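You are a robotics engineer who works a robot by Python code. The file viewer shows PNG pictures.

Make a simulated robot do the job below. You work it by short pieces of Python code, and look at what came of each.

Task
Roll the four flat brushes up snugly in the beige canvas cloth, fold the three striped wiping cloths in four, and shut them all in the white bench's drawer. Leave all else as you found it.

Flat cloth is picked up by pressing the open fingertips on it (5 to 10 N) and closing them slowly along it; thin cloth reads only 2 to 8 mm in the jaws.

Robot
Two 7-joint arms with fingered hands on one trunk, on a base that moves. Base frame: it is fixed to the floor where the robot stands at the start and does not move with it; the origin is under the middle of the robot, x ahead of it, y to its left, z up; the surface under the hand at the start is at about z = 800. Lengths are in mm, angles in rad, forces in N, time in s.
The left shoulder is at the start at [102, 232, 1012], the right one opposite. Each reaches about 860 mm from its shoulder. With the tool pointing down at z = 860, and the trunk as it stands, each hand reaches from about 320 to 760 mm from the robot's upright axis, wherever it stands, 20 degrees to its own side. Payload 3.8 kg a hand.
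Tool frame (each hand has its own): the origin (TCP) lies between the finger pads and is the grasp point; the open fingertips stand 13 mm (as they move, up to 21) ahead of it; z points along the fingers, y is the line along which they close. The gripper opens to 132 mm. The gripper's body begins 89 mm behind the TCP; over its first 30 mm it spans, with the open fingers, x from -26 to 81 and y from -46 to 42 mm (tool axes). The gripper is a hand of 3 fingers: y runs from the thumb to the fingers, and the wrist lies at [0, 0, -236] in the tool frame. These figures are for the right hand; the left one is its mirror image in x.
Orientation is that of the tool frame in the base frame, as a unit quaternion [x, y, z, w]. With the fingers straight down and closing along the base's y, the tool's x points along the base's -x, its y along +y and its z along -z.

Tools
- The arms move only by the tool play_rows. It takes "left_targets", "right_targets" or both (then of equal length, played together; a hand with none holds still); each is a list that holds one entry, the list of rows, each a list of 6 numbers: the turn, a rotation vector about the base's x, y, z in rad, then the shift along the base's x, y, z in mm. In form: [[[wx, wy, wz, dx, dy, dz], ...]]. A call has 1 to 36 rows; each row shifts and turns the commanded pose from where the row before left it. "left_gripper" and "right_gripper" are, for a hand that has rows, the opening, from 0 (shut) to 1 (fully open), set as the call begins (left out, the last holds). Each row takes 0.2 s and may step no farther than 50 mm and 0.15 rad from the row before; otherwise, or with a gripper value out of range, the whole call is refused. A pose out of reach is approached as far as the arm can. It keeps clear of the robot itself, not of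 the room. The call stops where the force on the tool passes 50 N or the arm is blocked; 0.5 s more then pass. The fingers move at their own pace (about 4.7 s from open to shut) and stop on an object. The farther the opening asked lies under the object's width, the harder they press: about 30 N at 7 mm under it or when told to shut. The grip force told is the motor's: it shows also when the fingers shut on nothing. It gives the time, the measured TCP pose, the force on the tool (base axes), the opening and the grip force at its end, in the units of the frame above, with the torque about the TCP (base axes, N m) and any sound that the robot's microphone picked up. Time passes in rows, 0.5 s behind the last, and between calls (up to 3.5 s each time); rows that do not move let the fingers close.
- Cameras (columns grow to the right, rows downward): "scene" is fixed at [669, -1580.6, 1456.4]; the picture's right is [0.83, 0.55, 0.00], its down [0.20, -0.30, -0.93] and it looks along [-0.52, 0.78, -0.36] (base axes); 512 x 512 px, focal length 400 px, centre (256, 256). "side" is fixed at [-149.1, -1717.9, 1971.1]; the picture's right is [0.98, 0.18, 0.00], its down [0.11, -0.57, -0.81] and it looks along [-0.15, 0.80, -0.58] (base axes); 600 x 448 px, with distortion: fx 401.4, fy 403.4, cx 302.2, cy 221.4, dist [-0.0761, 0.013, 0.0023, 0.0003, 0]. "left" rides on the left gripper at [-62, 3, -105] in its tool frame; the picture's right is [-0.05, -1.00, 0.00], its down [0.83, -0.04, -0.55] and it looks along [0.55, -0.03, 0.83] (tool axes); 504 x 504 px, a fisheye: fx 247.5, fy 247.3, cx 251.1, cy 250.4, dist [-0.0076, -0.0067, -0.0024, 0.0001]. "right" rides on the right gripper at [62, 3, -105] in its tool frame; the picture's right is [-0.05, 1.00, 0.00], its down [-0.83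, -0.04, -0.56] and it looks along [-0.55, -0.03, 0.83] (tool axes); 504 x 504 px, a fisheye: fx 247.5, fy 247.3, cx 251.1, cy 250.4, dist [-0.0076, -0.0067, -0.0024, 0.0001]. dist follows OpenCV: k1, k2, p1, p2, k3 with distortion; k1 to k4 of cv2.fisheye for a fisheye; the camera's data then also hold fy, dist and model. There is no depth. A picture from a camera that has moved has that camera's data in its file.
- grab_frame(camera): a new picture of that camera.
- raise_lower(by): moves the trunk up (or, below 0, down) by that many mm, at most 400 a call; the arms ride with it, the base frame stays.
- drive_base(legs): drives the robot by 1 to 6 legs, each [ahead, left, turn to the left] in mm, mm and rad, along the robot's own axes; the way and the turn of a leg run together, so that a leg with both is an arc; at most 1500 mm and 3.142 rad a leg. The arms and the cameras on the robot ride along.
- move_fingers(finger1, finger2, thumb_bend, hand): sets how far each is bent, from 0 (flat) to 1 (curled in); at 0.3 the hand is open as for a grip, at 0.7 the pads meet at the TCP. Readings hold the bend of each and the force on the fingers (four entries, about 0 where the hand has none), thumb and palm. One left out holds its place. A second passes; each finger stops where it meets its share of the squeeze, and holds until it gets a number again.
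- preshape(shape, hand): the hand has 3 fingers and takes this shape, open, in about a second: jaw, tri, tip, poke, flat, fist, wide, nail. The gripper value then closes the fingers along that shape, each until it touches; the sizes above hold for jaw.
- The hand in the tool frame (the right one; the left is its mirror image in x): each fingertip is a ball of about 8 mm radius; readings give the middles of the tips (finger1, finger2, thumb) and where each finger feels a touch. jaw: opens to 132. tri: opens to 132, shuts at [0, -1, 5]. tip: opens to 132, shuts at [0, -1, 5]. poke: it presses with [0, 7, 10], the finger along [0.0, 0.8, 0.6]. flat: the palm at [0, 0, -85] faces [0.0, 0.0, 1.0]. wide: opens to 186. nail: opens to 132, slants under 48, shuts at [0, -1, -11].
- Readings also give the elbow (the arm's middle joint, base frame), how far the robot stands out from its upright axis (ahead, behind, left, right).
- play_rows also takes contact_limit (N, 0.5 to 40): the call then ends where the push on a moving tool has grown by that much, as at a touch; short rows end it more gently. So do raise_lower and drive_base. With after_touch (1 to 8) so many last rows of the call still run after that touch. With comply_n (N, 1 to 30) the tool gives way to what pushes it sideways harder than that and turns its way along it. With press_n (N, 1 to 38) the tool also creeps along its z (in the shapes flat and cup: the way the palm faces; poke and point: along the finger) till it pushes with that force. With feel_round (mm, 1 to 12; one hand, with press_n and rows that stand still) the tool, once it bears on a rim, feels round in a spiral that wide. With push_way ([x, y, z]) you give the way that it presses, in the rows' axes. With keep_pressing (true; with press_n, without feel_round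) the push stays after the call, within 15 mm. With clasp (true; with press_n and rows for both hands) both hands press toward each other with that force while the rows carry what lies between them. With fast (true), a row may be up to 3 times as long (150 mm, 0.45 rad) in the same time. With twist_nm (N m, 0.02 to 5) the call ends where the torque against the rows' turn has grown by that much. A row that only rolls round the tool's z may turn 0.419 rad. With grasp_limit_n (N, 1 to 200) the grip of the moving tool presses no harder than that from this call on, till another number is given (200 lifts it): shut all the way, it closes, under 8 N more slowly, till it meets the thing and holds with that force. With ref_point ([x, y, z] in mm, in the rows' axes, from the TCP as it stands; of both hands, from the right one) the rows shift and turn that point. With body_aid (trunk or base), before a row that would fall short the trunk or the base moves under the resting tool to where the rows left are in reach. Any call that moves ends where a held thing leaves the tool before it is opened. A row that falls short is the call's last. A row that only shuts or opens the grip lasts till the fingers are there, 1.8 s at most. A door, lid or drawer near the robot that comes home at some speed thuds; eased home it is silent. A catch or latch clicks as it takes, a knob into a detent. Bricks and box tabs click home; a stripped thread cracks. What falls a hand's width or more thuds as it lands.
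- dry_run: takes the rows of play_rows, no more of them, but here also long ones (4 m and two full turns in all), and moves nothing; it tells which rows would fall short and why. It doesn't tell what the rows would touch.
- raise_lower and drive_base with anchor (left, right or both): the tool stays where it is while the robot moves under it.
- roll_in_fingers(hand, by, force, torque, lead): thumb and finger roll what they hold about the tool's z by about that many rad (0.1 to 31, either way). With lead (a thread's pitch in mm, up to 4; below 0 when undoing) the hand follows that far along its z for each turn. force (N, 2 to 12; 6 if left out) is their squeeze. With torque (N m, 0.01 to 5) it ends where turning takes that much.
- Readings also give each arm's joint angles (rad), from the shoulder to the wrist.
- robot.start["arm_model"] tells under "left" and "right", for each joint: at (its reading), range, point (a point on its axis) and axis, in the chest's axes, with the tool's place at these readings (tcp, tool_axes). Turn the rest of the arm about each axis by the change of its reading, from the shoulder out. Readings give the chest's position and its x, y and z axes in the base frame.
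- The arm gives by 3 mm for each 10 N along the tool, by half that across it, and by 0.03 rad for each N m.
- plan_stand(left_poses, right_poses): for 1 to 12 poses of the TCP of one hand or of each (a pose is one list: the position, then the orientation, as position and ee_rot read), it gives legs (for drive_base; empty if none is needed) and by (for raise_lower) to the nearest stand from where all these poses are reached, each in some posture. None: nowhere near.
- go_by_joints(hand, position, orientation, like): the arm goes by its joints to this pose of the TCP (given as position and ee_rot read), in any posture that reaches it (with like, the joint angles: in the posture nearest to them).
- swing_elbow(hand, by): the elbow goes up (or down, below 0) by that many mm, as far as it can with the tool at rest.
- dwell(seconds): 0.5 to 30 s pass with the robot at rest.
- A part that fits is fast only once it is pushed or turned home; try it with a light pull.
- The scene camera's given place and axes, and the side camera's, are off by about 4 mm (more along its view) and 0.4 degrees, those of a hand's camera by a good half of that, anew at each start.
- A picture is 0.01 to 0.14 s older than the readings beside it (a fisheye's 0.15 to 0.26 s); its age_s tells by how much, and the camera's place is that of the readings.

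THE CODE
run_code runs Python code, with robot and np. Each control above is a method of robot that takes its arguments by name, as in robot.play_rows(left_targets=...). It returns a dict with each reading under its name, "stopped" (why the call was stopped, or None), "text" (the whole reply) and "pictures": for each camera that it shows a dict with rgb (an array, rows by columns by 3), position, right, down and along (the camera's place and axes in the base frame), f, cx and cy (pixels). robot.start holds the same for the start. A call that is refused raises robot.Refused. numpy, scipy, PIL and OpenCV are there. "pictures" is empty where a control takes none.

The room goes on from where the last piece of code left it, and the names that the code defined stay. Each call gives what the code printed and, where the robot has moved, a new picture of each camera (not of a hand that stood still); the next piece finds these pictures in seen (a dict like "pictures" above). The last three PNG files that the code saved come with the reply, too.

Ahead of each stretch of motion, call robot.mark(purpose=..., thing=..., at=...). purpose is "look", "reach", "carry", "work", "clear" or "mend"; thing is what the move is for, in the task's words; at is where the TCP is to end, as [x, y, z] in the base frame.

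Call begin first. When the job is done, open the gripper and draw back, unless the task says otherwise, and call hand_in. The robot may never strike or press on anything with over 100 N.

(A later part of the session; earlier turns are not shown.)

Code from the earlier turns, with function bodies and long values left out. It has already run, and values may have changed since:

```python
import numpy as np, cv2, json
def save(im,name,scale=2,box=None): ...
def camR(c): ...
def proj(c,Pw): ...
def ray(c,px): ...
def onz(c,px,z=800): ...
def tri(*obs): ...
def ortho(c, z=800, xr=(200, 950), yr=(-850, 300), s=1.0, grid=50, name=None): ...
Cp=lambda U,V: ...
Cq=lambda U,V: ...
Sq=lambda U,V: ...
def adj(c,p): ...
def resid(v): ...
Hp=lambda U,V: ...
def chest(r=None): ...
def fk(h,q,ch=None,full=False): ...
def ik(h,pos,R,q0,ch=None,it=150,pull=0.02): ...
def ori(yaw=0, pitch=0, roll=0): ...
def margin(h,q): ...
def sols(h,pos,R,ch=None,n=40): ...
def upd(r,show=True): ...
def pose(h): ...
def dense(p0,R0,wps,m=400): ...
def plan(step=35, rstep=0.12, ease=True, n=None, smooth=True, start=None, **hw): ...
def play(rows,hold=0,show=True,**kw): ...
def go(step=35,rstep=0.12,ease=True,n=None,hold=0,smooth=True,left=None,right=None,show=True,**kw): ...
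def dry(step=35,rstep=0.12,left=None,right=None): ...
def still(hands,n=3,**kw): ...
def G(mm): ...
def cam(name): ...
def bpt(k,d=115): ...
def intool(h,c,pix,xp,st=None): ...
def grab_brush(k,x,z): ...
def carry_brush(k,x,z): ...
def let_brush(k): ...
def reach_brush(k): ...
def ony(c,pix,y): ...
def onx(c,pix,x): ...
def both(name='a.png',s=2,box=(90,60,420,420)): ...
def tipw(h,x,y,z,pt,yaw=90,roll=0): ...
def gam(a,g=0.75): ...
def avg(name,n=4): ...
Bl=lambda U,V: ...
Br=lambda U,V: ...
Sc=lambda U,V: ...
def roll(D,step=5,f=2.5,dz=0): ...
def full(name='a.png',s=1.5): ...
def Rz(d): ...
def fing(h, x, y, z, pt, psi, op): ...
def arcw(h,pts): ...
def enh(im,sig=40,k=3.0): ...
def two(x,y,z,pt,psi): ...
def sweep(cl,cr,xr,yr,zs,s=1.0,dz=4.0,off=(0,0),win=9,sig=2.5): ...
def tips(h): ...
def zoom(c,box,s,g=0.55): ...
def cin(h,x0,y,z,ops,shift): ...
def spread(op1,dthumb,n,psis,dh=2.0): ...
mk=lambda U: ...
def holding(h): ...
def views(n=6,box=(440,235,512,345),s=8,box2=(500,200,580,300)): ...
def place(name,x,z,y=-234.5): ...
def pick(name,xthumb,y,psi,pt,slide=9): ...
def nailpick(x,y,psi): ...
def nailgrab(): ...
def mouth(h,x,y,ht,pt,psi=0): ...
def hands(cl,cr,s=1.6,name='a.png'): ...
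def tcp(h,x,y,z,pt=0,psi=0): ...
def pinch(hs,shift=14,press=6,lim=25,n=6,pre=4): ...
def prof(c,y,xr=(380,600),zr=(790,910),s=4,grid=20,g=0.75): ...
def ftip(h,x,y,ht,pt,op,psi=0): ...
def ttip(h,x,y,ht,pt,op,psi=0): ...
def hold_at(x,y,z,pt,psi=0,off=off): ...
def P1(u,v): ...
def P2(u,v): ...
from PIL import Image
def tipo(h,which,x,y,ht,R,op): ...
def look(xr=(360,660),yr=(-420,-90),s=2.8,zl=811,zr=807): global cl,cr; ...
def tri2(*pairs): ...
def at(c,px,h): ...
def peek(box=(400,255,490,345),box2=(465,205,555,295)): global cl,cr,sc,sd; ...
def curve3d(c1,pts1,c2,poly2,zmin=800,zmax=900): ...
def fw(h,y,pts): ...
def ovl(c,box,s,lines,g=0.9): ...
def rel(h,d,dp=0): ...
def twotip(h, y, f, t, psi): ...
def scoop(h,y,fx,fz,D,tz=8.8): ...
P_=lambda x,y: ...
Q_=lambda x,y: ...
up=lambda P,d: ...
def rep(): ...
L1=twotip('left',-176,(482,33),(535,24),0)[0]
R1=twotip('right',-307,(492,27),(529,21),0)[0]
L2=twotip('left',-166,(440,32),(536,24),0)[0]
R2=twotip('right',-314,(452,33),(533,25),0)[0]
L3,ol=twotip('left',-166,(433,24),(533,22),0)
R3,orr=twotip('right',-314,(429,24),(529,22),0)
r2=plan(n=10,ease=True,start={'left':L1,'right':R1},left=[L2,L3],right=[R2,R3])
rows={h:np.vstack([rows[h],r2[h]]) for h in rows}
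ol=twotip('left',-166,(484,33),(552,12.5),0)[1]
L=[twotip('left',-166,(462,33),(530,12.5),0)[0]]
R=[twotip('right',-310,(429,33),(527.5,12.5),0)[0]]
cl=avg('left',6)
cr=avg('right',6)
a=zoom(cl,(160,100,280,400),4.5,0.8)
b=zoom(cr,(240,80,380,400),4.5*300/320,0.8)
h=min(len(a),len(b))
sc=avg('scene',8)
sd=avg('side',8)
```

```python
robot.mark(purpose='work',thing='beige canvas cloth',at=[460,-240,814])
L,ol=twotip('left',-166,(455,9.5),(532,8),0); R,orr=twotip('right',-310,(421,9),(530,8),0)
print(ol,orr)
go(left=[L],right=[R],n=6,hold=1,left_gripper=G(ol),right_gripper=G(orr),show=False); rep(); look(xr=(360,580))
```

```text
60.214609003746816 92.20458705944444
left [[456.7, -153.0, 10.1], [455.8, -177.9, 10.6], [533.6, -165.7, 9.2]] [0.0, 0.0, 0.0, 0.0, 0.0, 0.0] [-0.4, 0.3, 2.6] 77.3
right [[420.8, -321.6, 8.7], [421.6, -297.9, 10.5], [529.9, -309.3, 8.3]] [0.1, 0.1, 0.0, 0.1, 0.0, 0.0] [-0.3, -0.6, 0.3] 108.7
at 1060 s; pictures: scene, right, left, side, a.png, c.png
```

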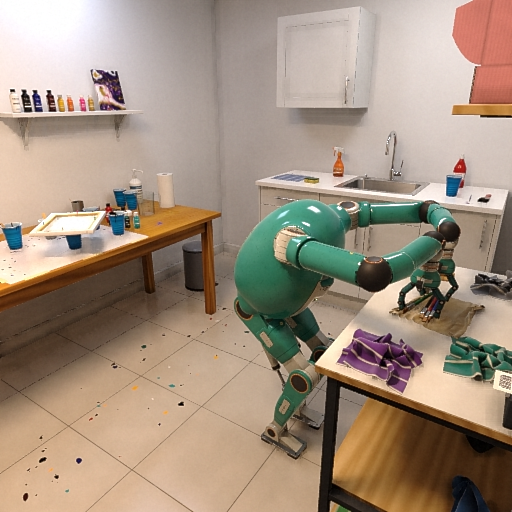

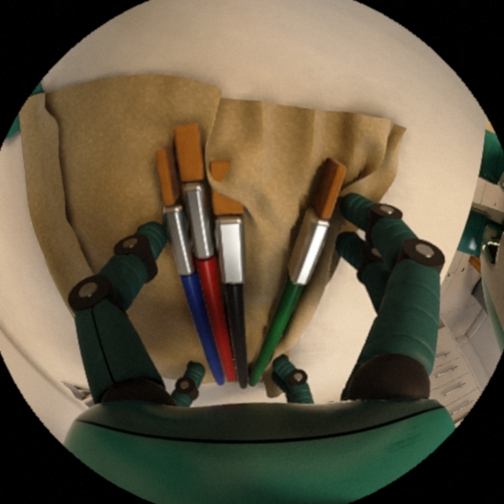

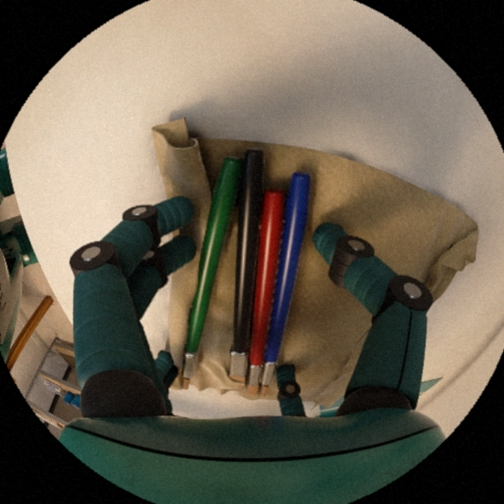

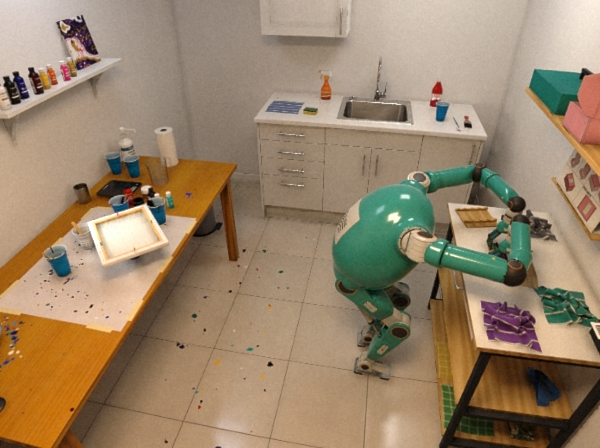

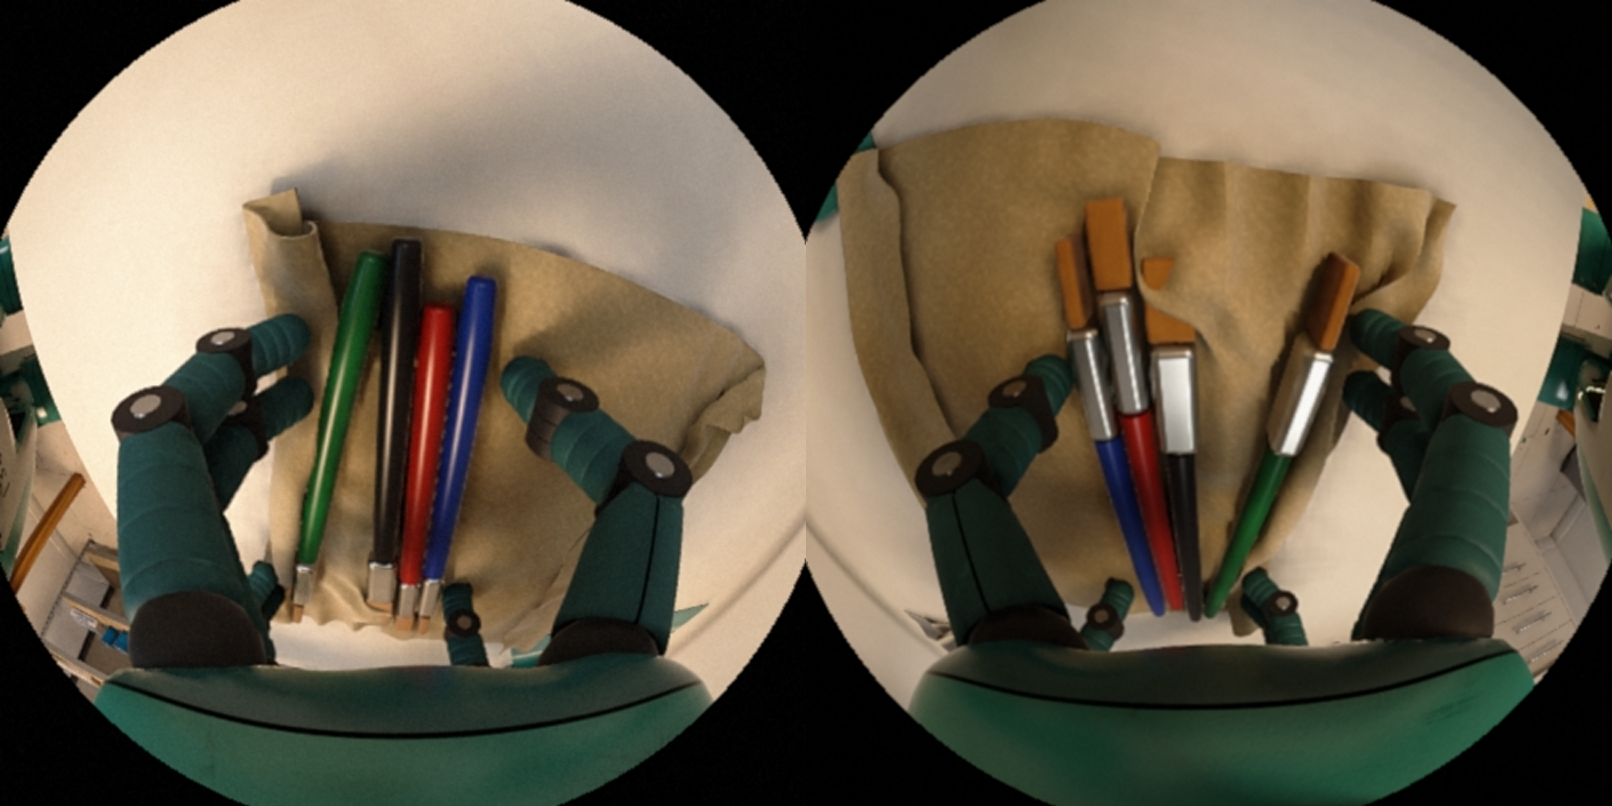

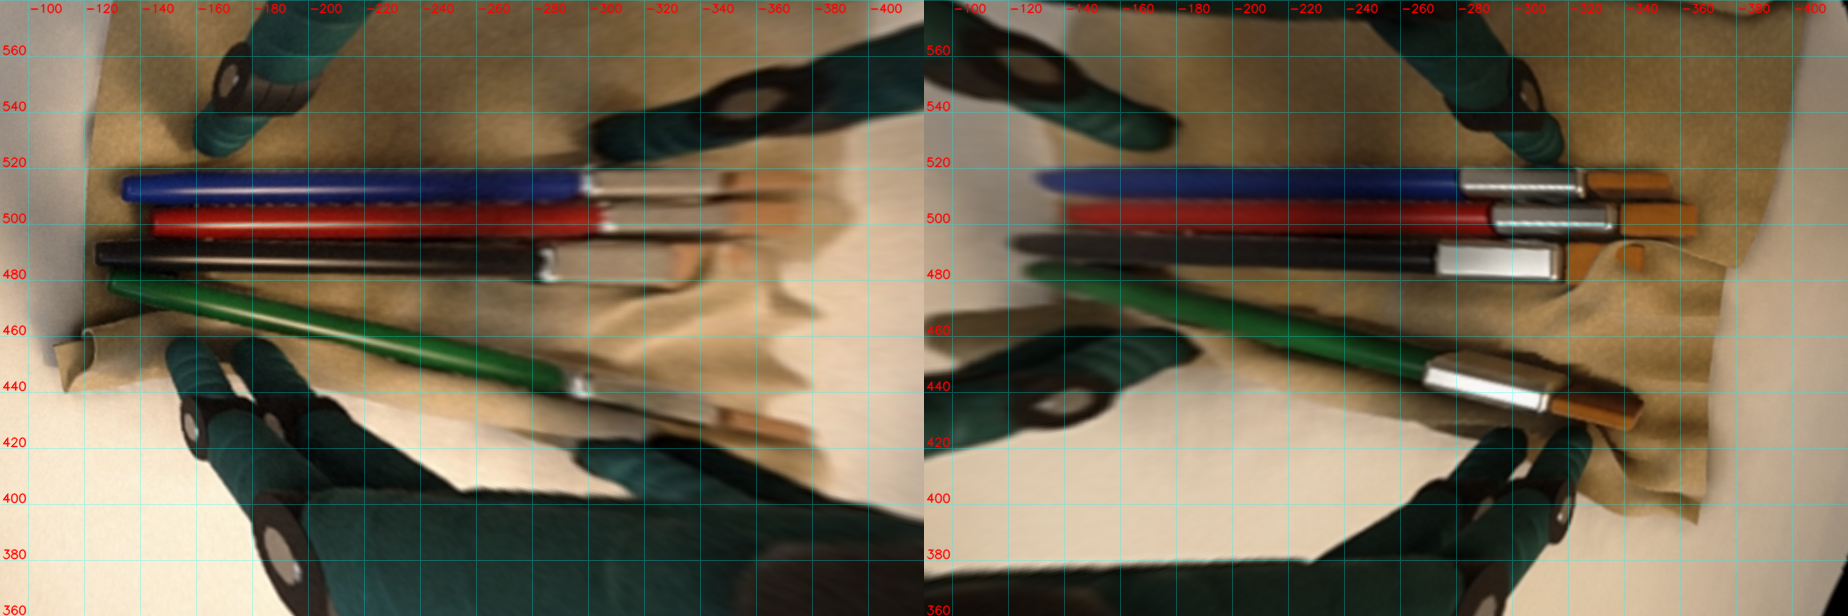

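```python
still(['left','right'],3,press_n=6,show=False); rep()
rows={}
n=8
rl=np.zeros((n+1,6)); rl[:n,3]=-22/n
rr=np.zeros((n+1,6)); rr[:6,3]=-16/6
play({'left':rl,'right':rr},left_gripper=G(60+44),right_gripper=G(92+32),show=False); rep(); look(xr=(340,560))
```

```text
left [[456.6, -153.0, 10.0], [455.7, -177.9, 10.6], [533.5, -165.7, 9.6]] [0.1, 0.0, 0.1, 0.0, 0.0, 0.1] [-0.3, 1.4, 7.3] 77.3
right [[420.1, -320.8, 7.4], [421.0, -297.1, 9.2], [530.6, -309.8, 8.0]] [0.0, 0.0, 0.0, 0.0, 0.1, 0.0] [-0.5, -1.7, 5.4] 110.1
left [[412.1, -154.6, 9.6], [411.5, -178.3, 10.6], [531.8, -167.6, 8.9]] [0.0, 0.1, 0.1, 0.0, 0.2, 0.0] [0.5, -0.2, 5.5] 120.0
right [[390.0, -320.6, 7.6], [388.8, -297.4, 7.9], [530.4, -309.6, 6.8]] [0.0, 0.0, 0.0, 0.1, 0.3, 0.1] [1.1, -0.9, 4.7] 141.0
at 1064 s; pictures: scene, right, left, side, a.png, c.png
```

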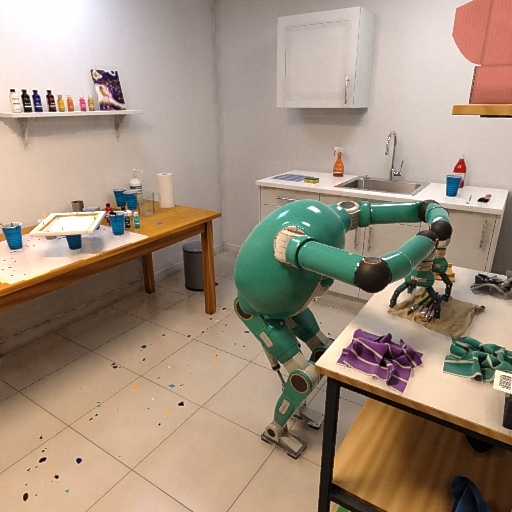

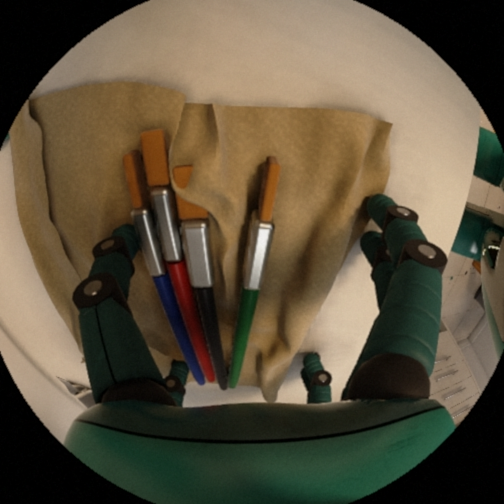

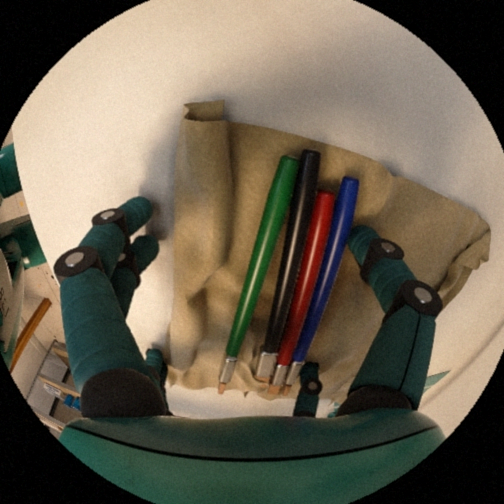

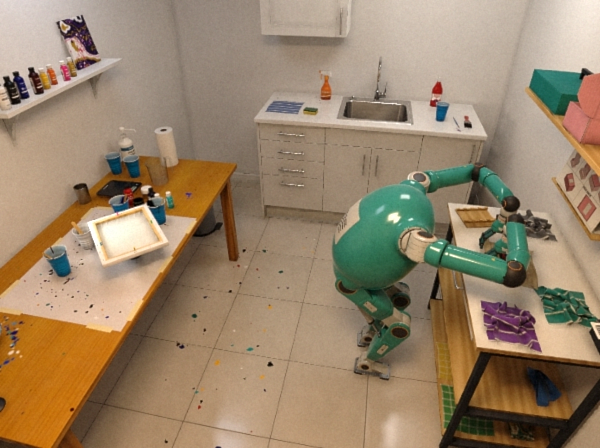

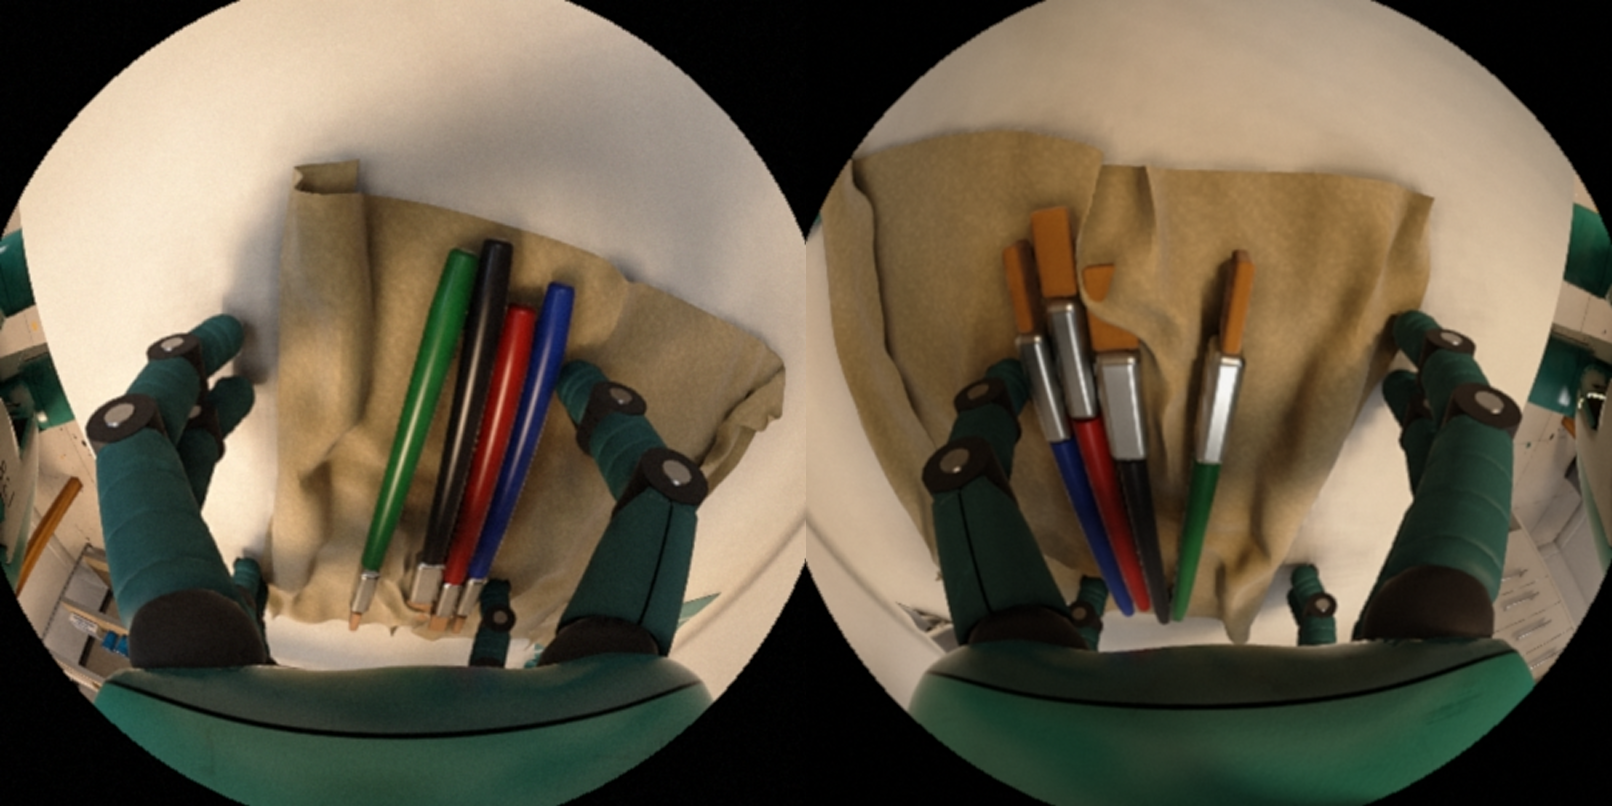

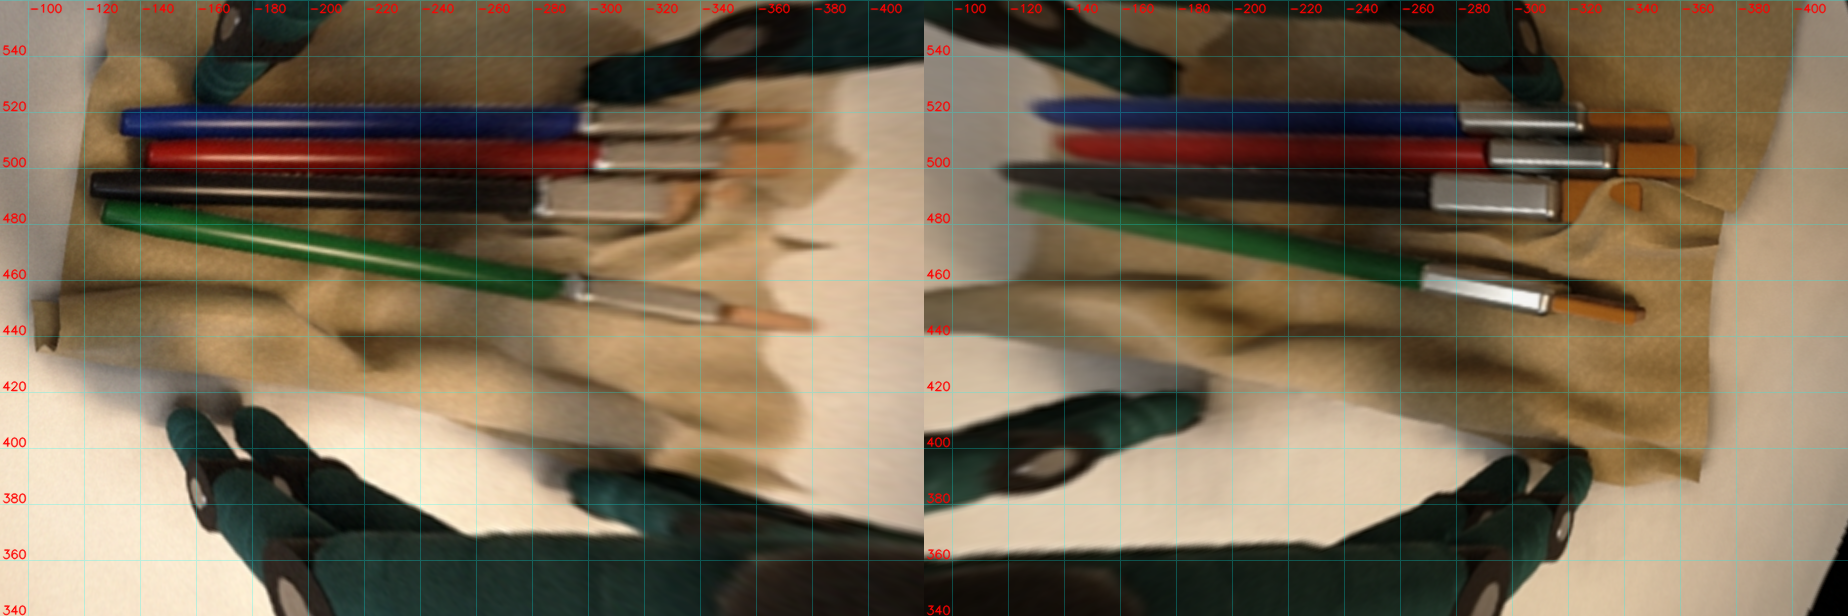

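```python
robot.mark(purpose='reach',thing='beige canvas cloth',at=[412,-245,815])
Lf,ol=twotip('left',-170,(411,26),(445,26),0); Rf,orr=twotip('right',-322,(378,24),(415,24),0)
print(ol,orr)
pl,Rl=pose('left'); pr,Rr=pose('right')
rows=plan(n=3,ease=False,left=[up((pl,Rl),22)],right=[up((pr,Rr),24)])
play(rows,show=False)
go(left=[up(Lf,8),Lf],right=[up(Rf,8),Rf],n=19,hold=1,left_gripper=G(ol),right_gripper=G(orr),show=False); rep(); look(xr=(340,560))
```

```text
17.2 20.2
left [[411.3, -157.4, 25.2], [411.1, -182.6, 24.3], [446.3, -169.5, 25.9]] [0.0, 0.0, 0.0, 0.0, 0.1, 0.1] [-0.5, -0.2, 0.5] 35.0
right [[378.5, -335.4, 23.3], [379.0, -311.1, 22.3], [415.3, -323.3, 23.7]] [0.0, 0.1, 0.1, 0.1, 0.0, 0.0] [-0.2, -0.8, -0.1] 36.5
at 1069 s; pictures: scene, right, left, side, a.png, c.png
```

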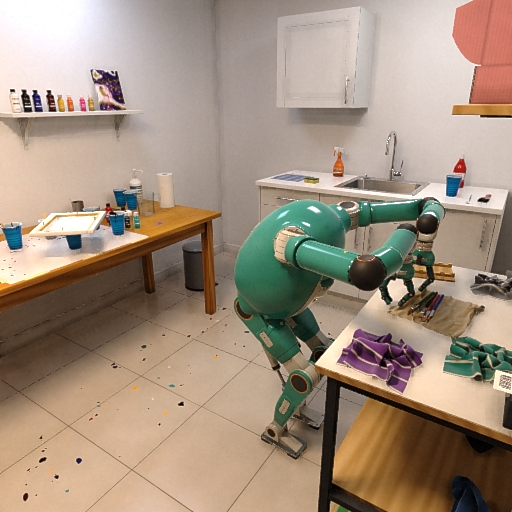

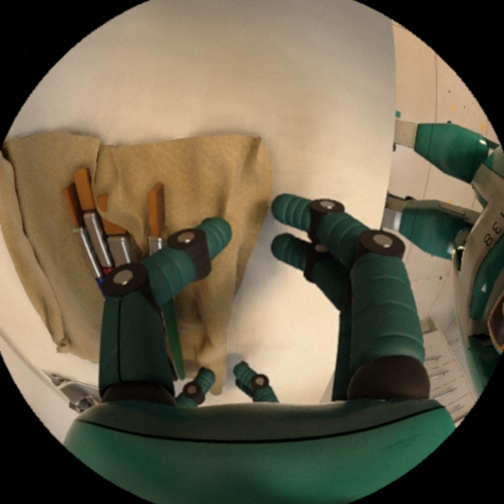

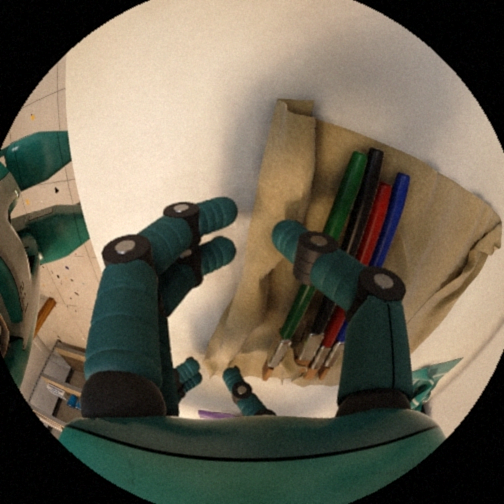

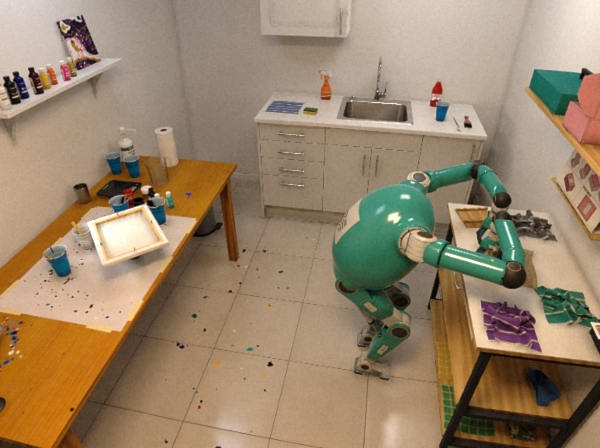

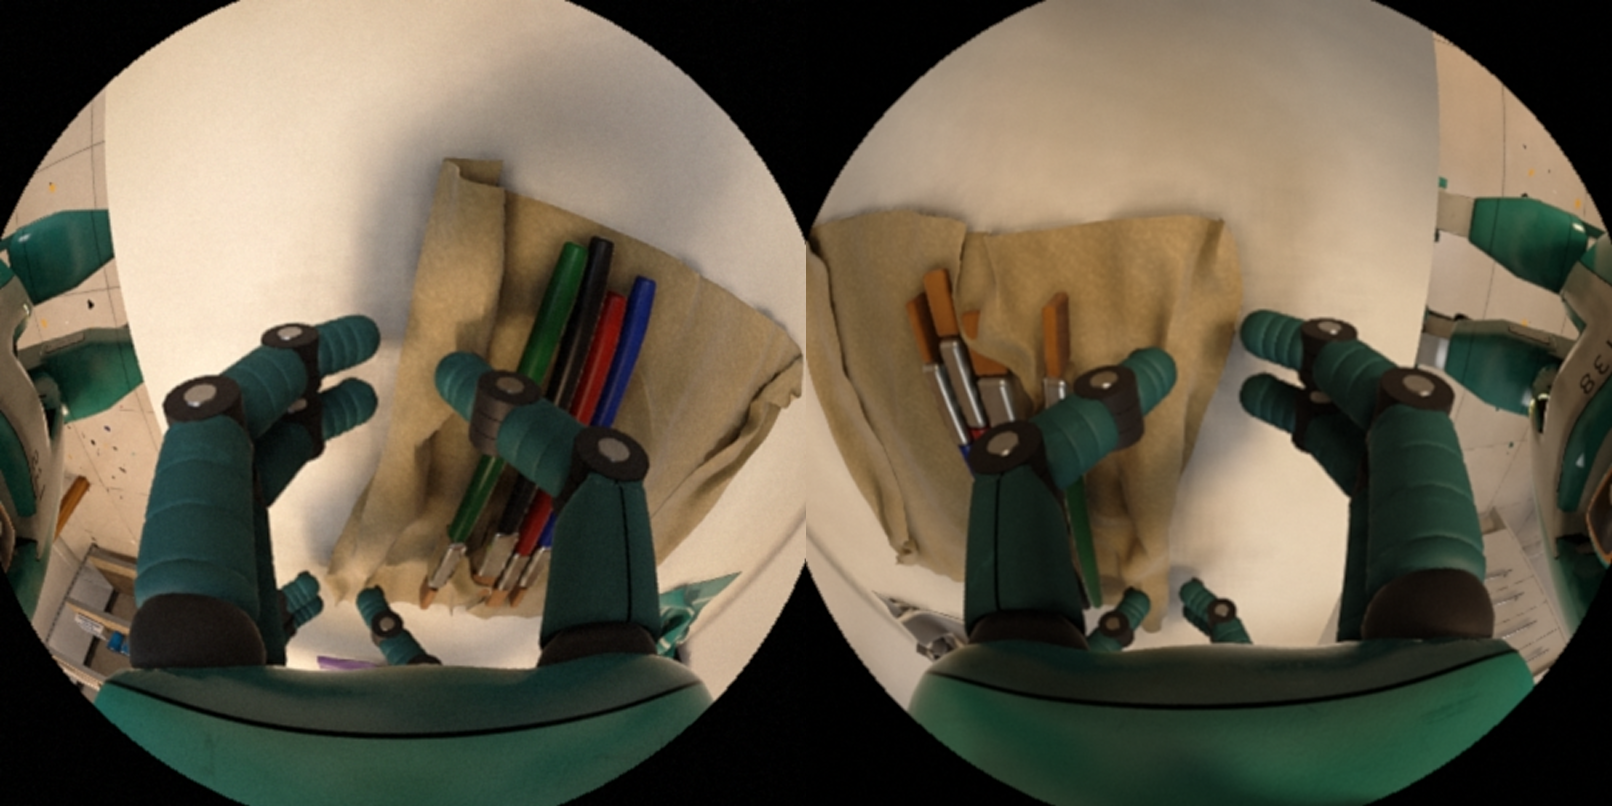

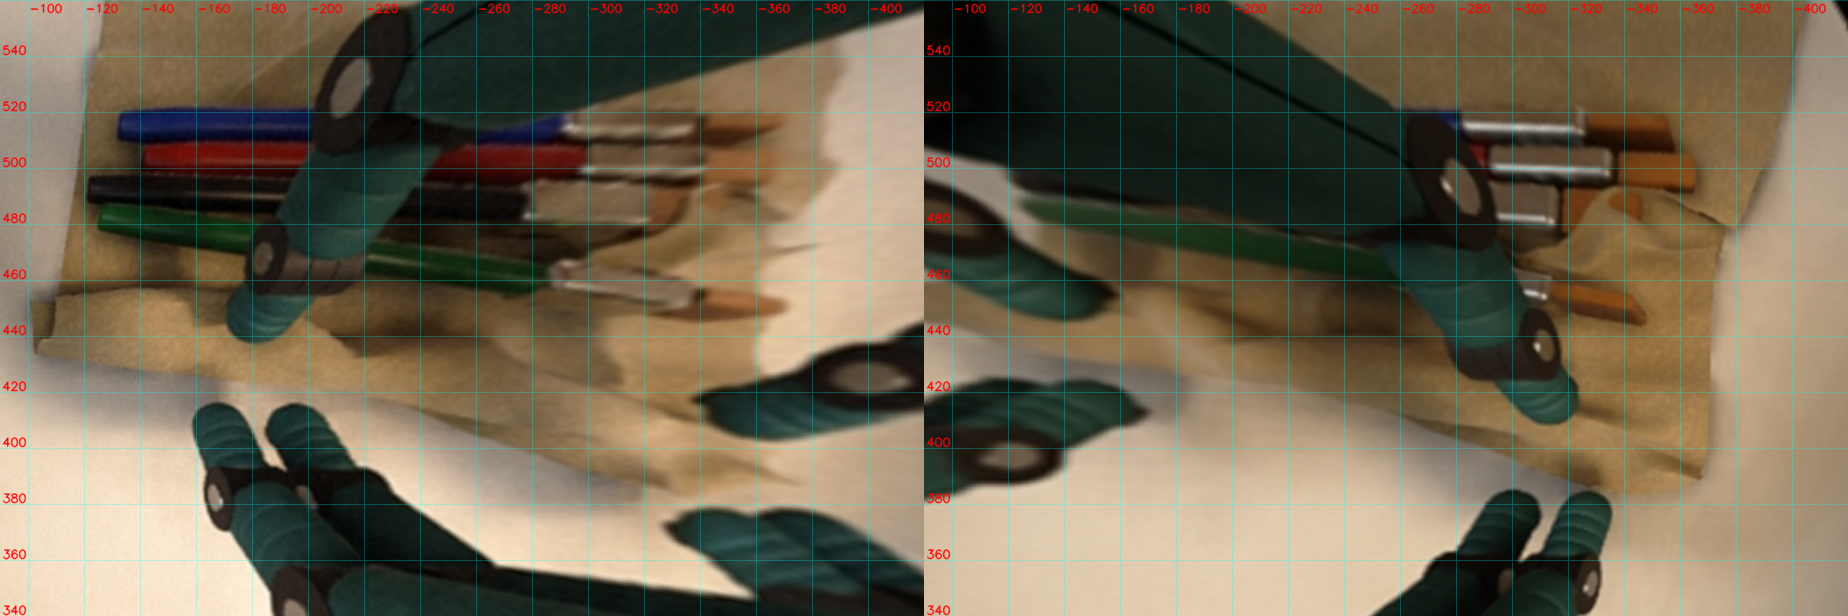

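```python
robot.mark(purpose='reach',thing='beige canvas cloth',at=[410,-245,813])
Lf,_=twotip('left',-170,(410,9),(445,9.8),0); Rf,_=twotip('right',-322,(375,8),(412,8.5),0)
go(left=[Lf],right=[Rf],n=4,show=False)
pinch(['left','right'],shift={'left':-8,'right':-9},press=5,lim=25,n=5,pre=3)
rep(); look(xr=(340,560))
```

```text
left pressed [[407.2, -157.2, 814.4], [406.9, -182.4, 813.5], [441.0, -169.4, 815.2]] [0.2, 0.7, 0.0, 0.0, 0.0, 0.0] [-0.2, 0.3, 5.9]
right pressed [[375.4, -334.7, 810.3], [376.0, -310.4, 809.4], [412.2, -322.6, 811.4]] [0.1, 0.1, 0.0, 0.0, 0.0, 0.0] [0.3, -1.2, 4.0]
t=1072.8 stop=None
 l p=[431.5, -169.8, 819.8] F=[-0.9, -0.6, 2.8] open=0.0 g=24.9
 r p=[401.5, -321.6, 815.8] F=[-1.2, -0.6, 5.7] open=0.0 g=25.1
holding [-4.2, 2.5]
left [[436.1, -157.9, 8.4], [437.6, -181.8, 11.6], [432.6, -170.0, 11.7]] [0.1, 0.0, 0.1, 0.0, 0.0, 0.1] [-0.9, -0.6, 2.8] -4.2
right [[402.0, -333.1, 9.1], [398.2, -309.8, 8.8], [402.7, -321.9, 11.4]] [0.1, 0.0, 0.1, 0.0, 0.0, 0.0] [-1.2, -0.6, 5.7] 2.5
at 1073 s; pictures: scene, right, left, side, a.png, c.png
```

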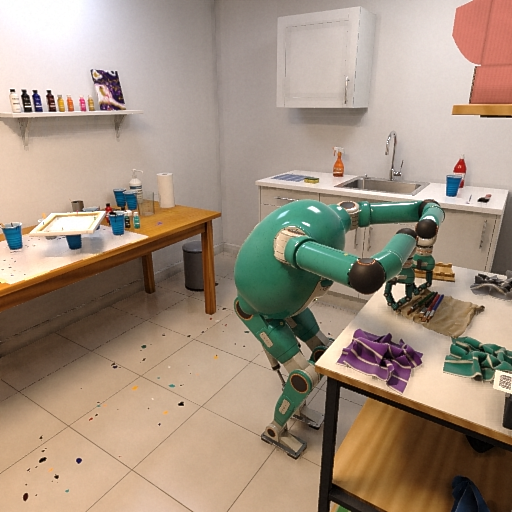

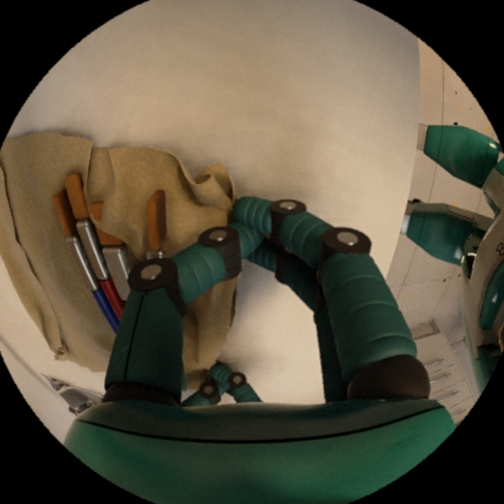

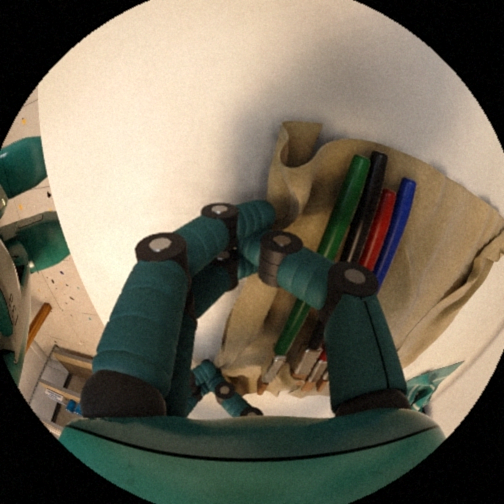

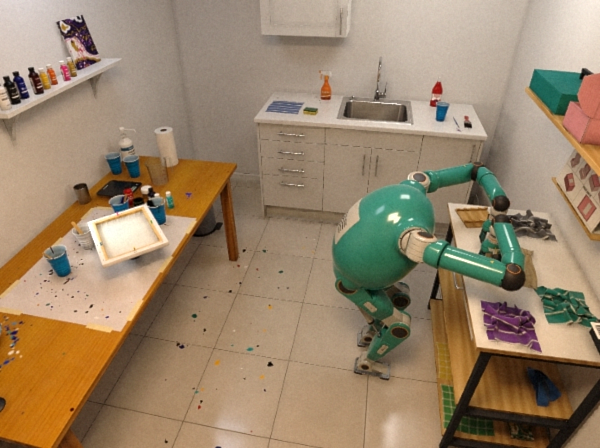

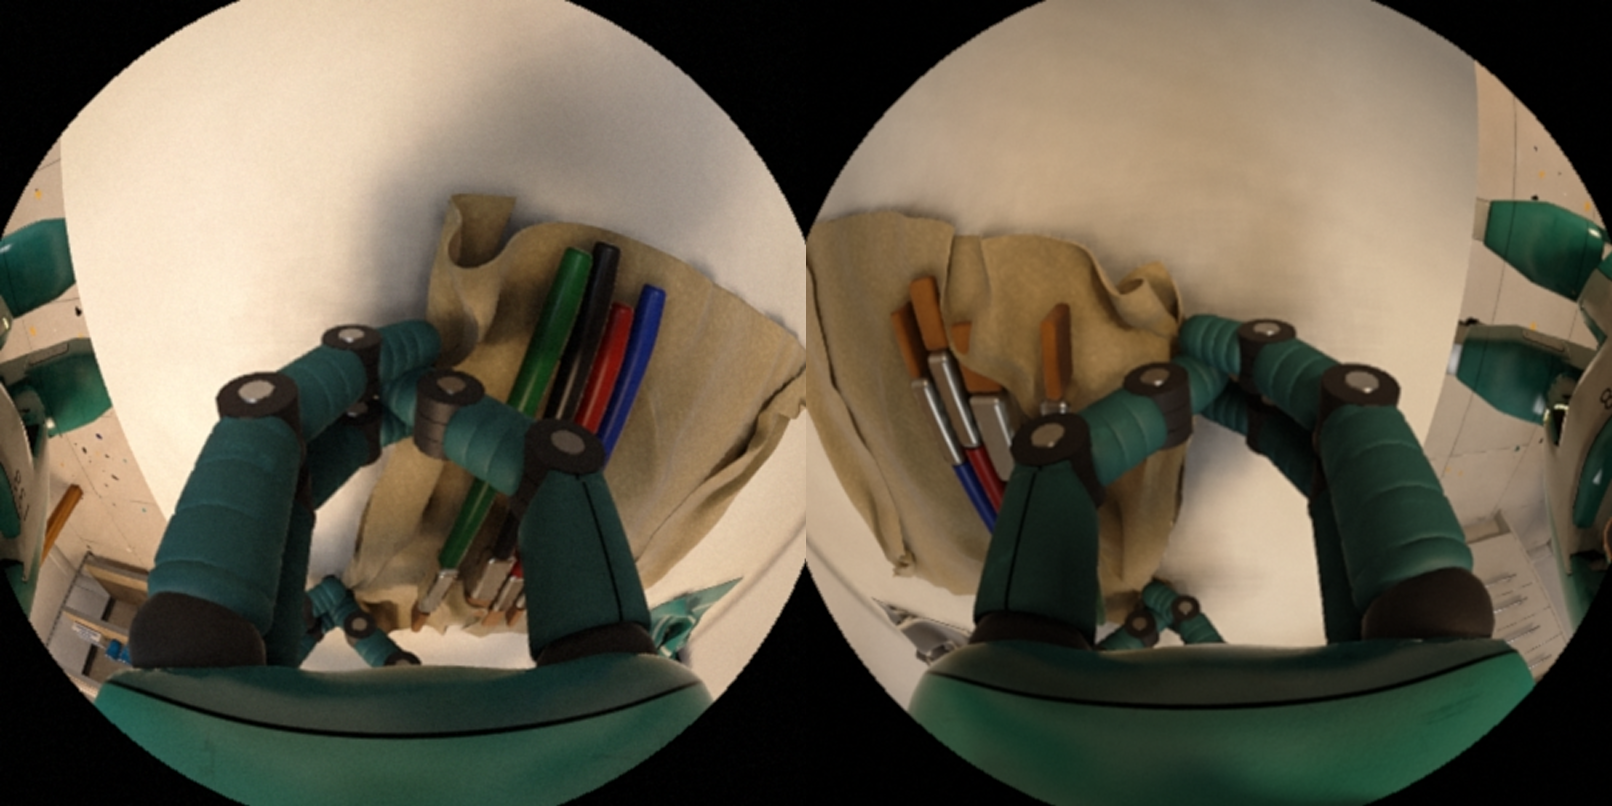

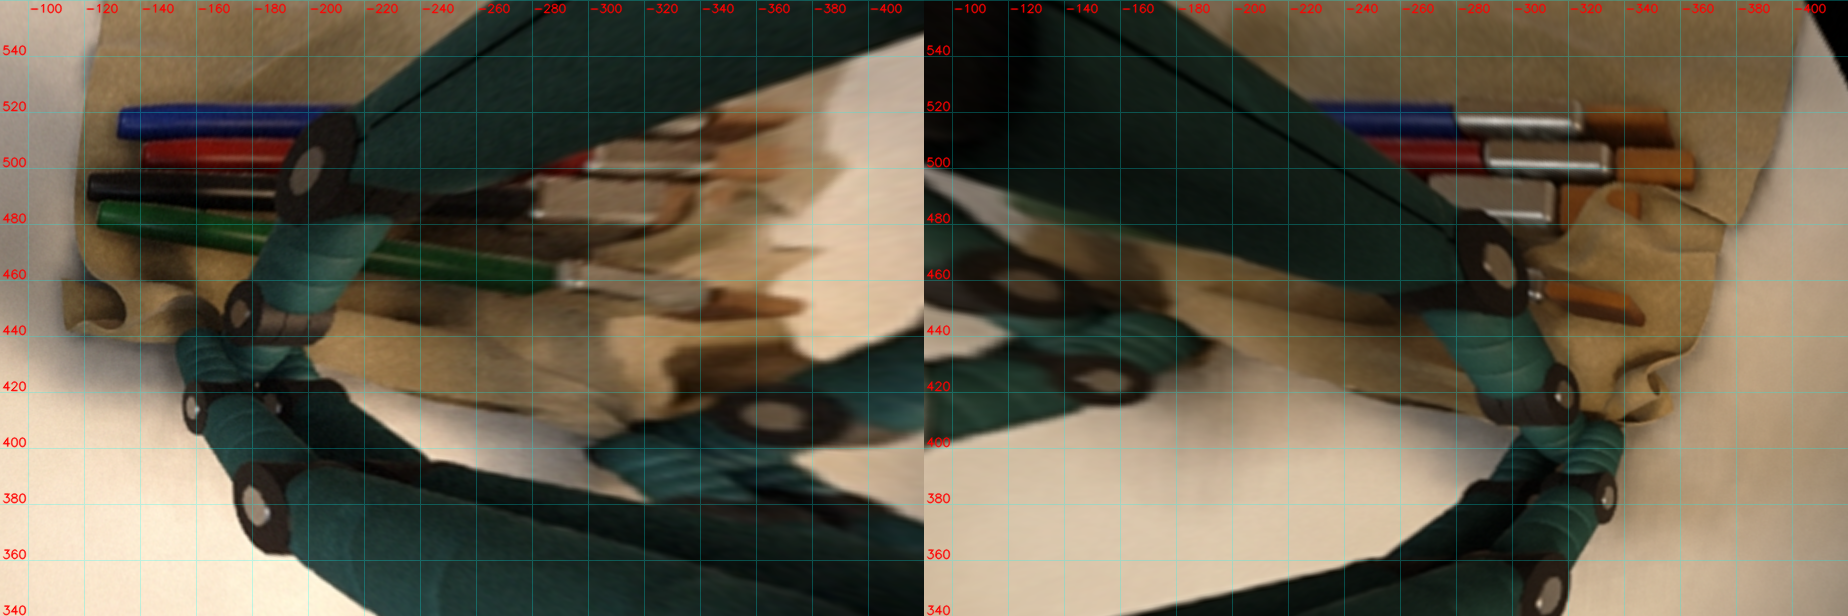

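```python
robot.mark(purpose='work',thing='beige canvas cloth',at=[420,-245,832])
r=np.zeros((4,6)); r[:,5]=3.5; r[:,3]=0.8
play({'left':r,'right':r},hold=1,show=False); rep()
cl=avg('left',3); cr=avg('right',3)
Image.fromarray(np.hstack([zoom(cl,(170,90,370,410),4,0.8),zoom(cr,(130,90,330,410),4,0.8)])).save('a.png')
sc=avg('scene',6); sd=avg('side',6)
Image.fromarray(np.hstack([zoom(sc,(380,280,445,335),15,0.8),zoom(sd,(470,230,525,285),15,0.8)])).save('b.png')
```

```text
left [[440.3, -158.0, 23.4], [441.5, -182.2, 25.0], [436.5, -170.4, 25.1]] [0.0, 0.1, 0.0, 0.1, 0.0, 0.0] [-0.7, -0.4, 0.6] -4.4
right [[407.6, -334.7, 21.5], [408.3, -310.3, 23.1], [405.7, -323.0, 24.3]] [0.0, 0.0, 0.0, 0.0, 0.1, 0.2] [-0.4, -0.7, -0.2] -2.2
at 1074 s; pictures: scene, right, left, side, a.png, b.png
```

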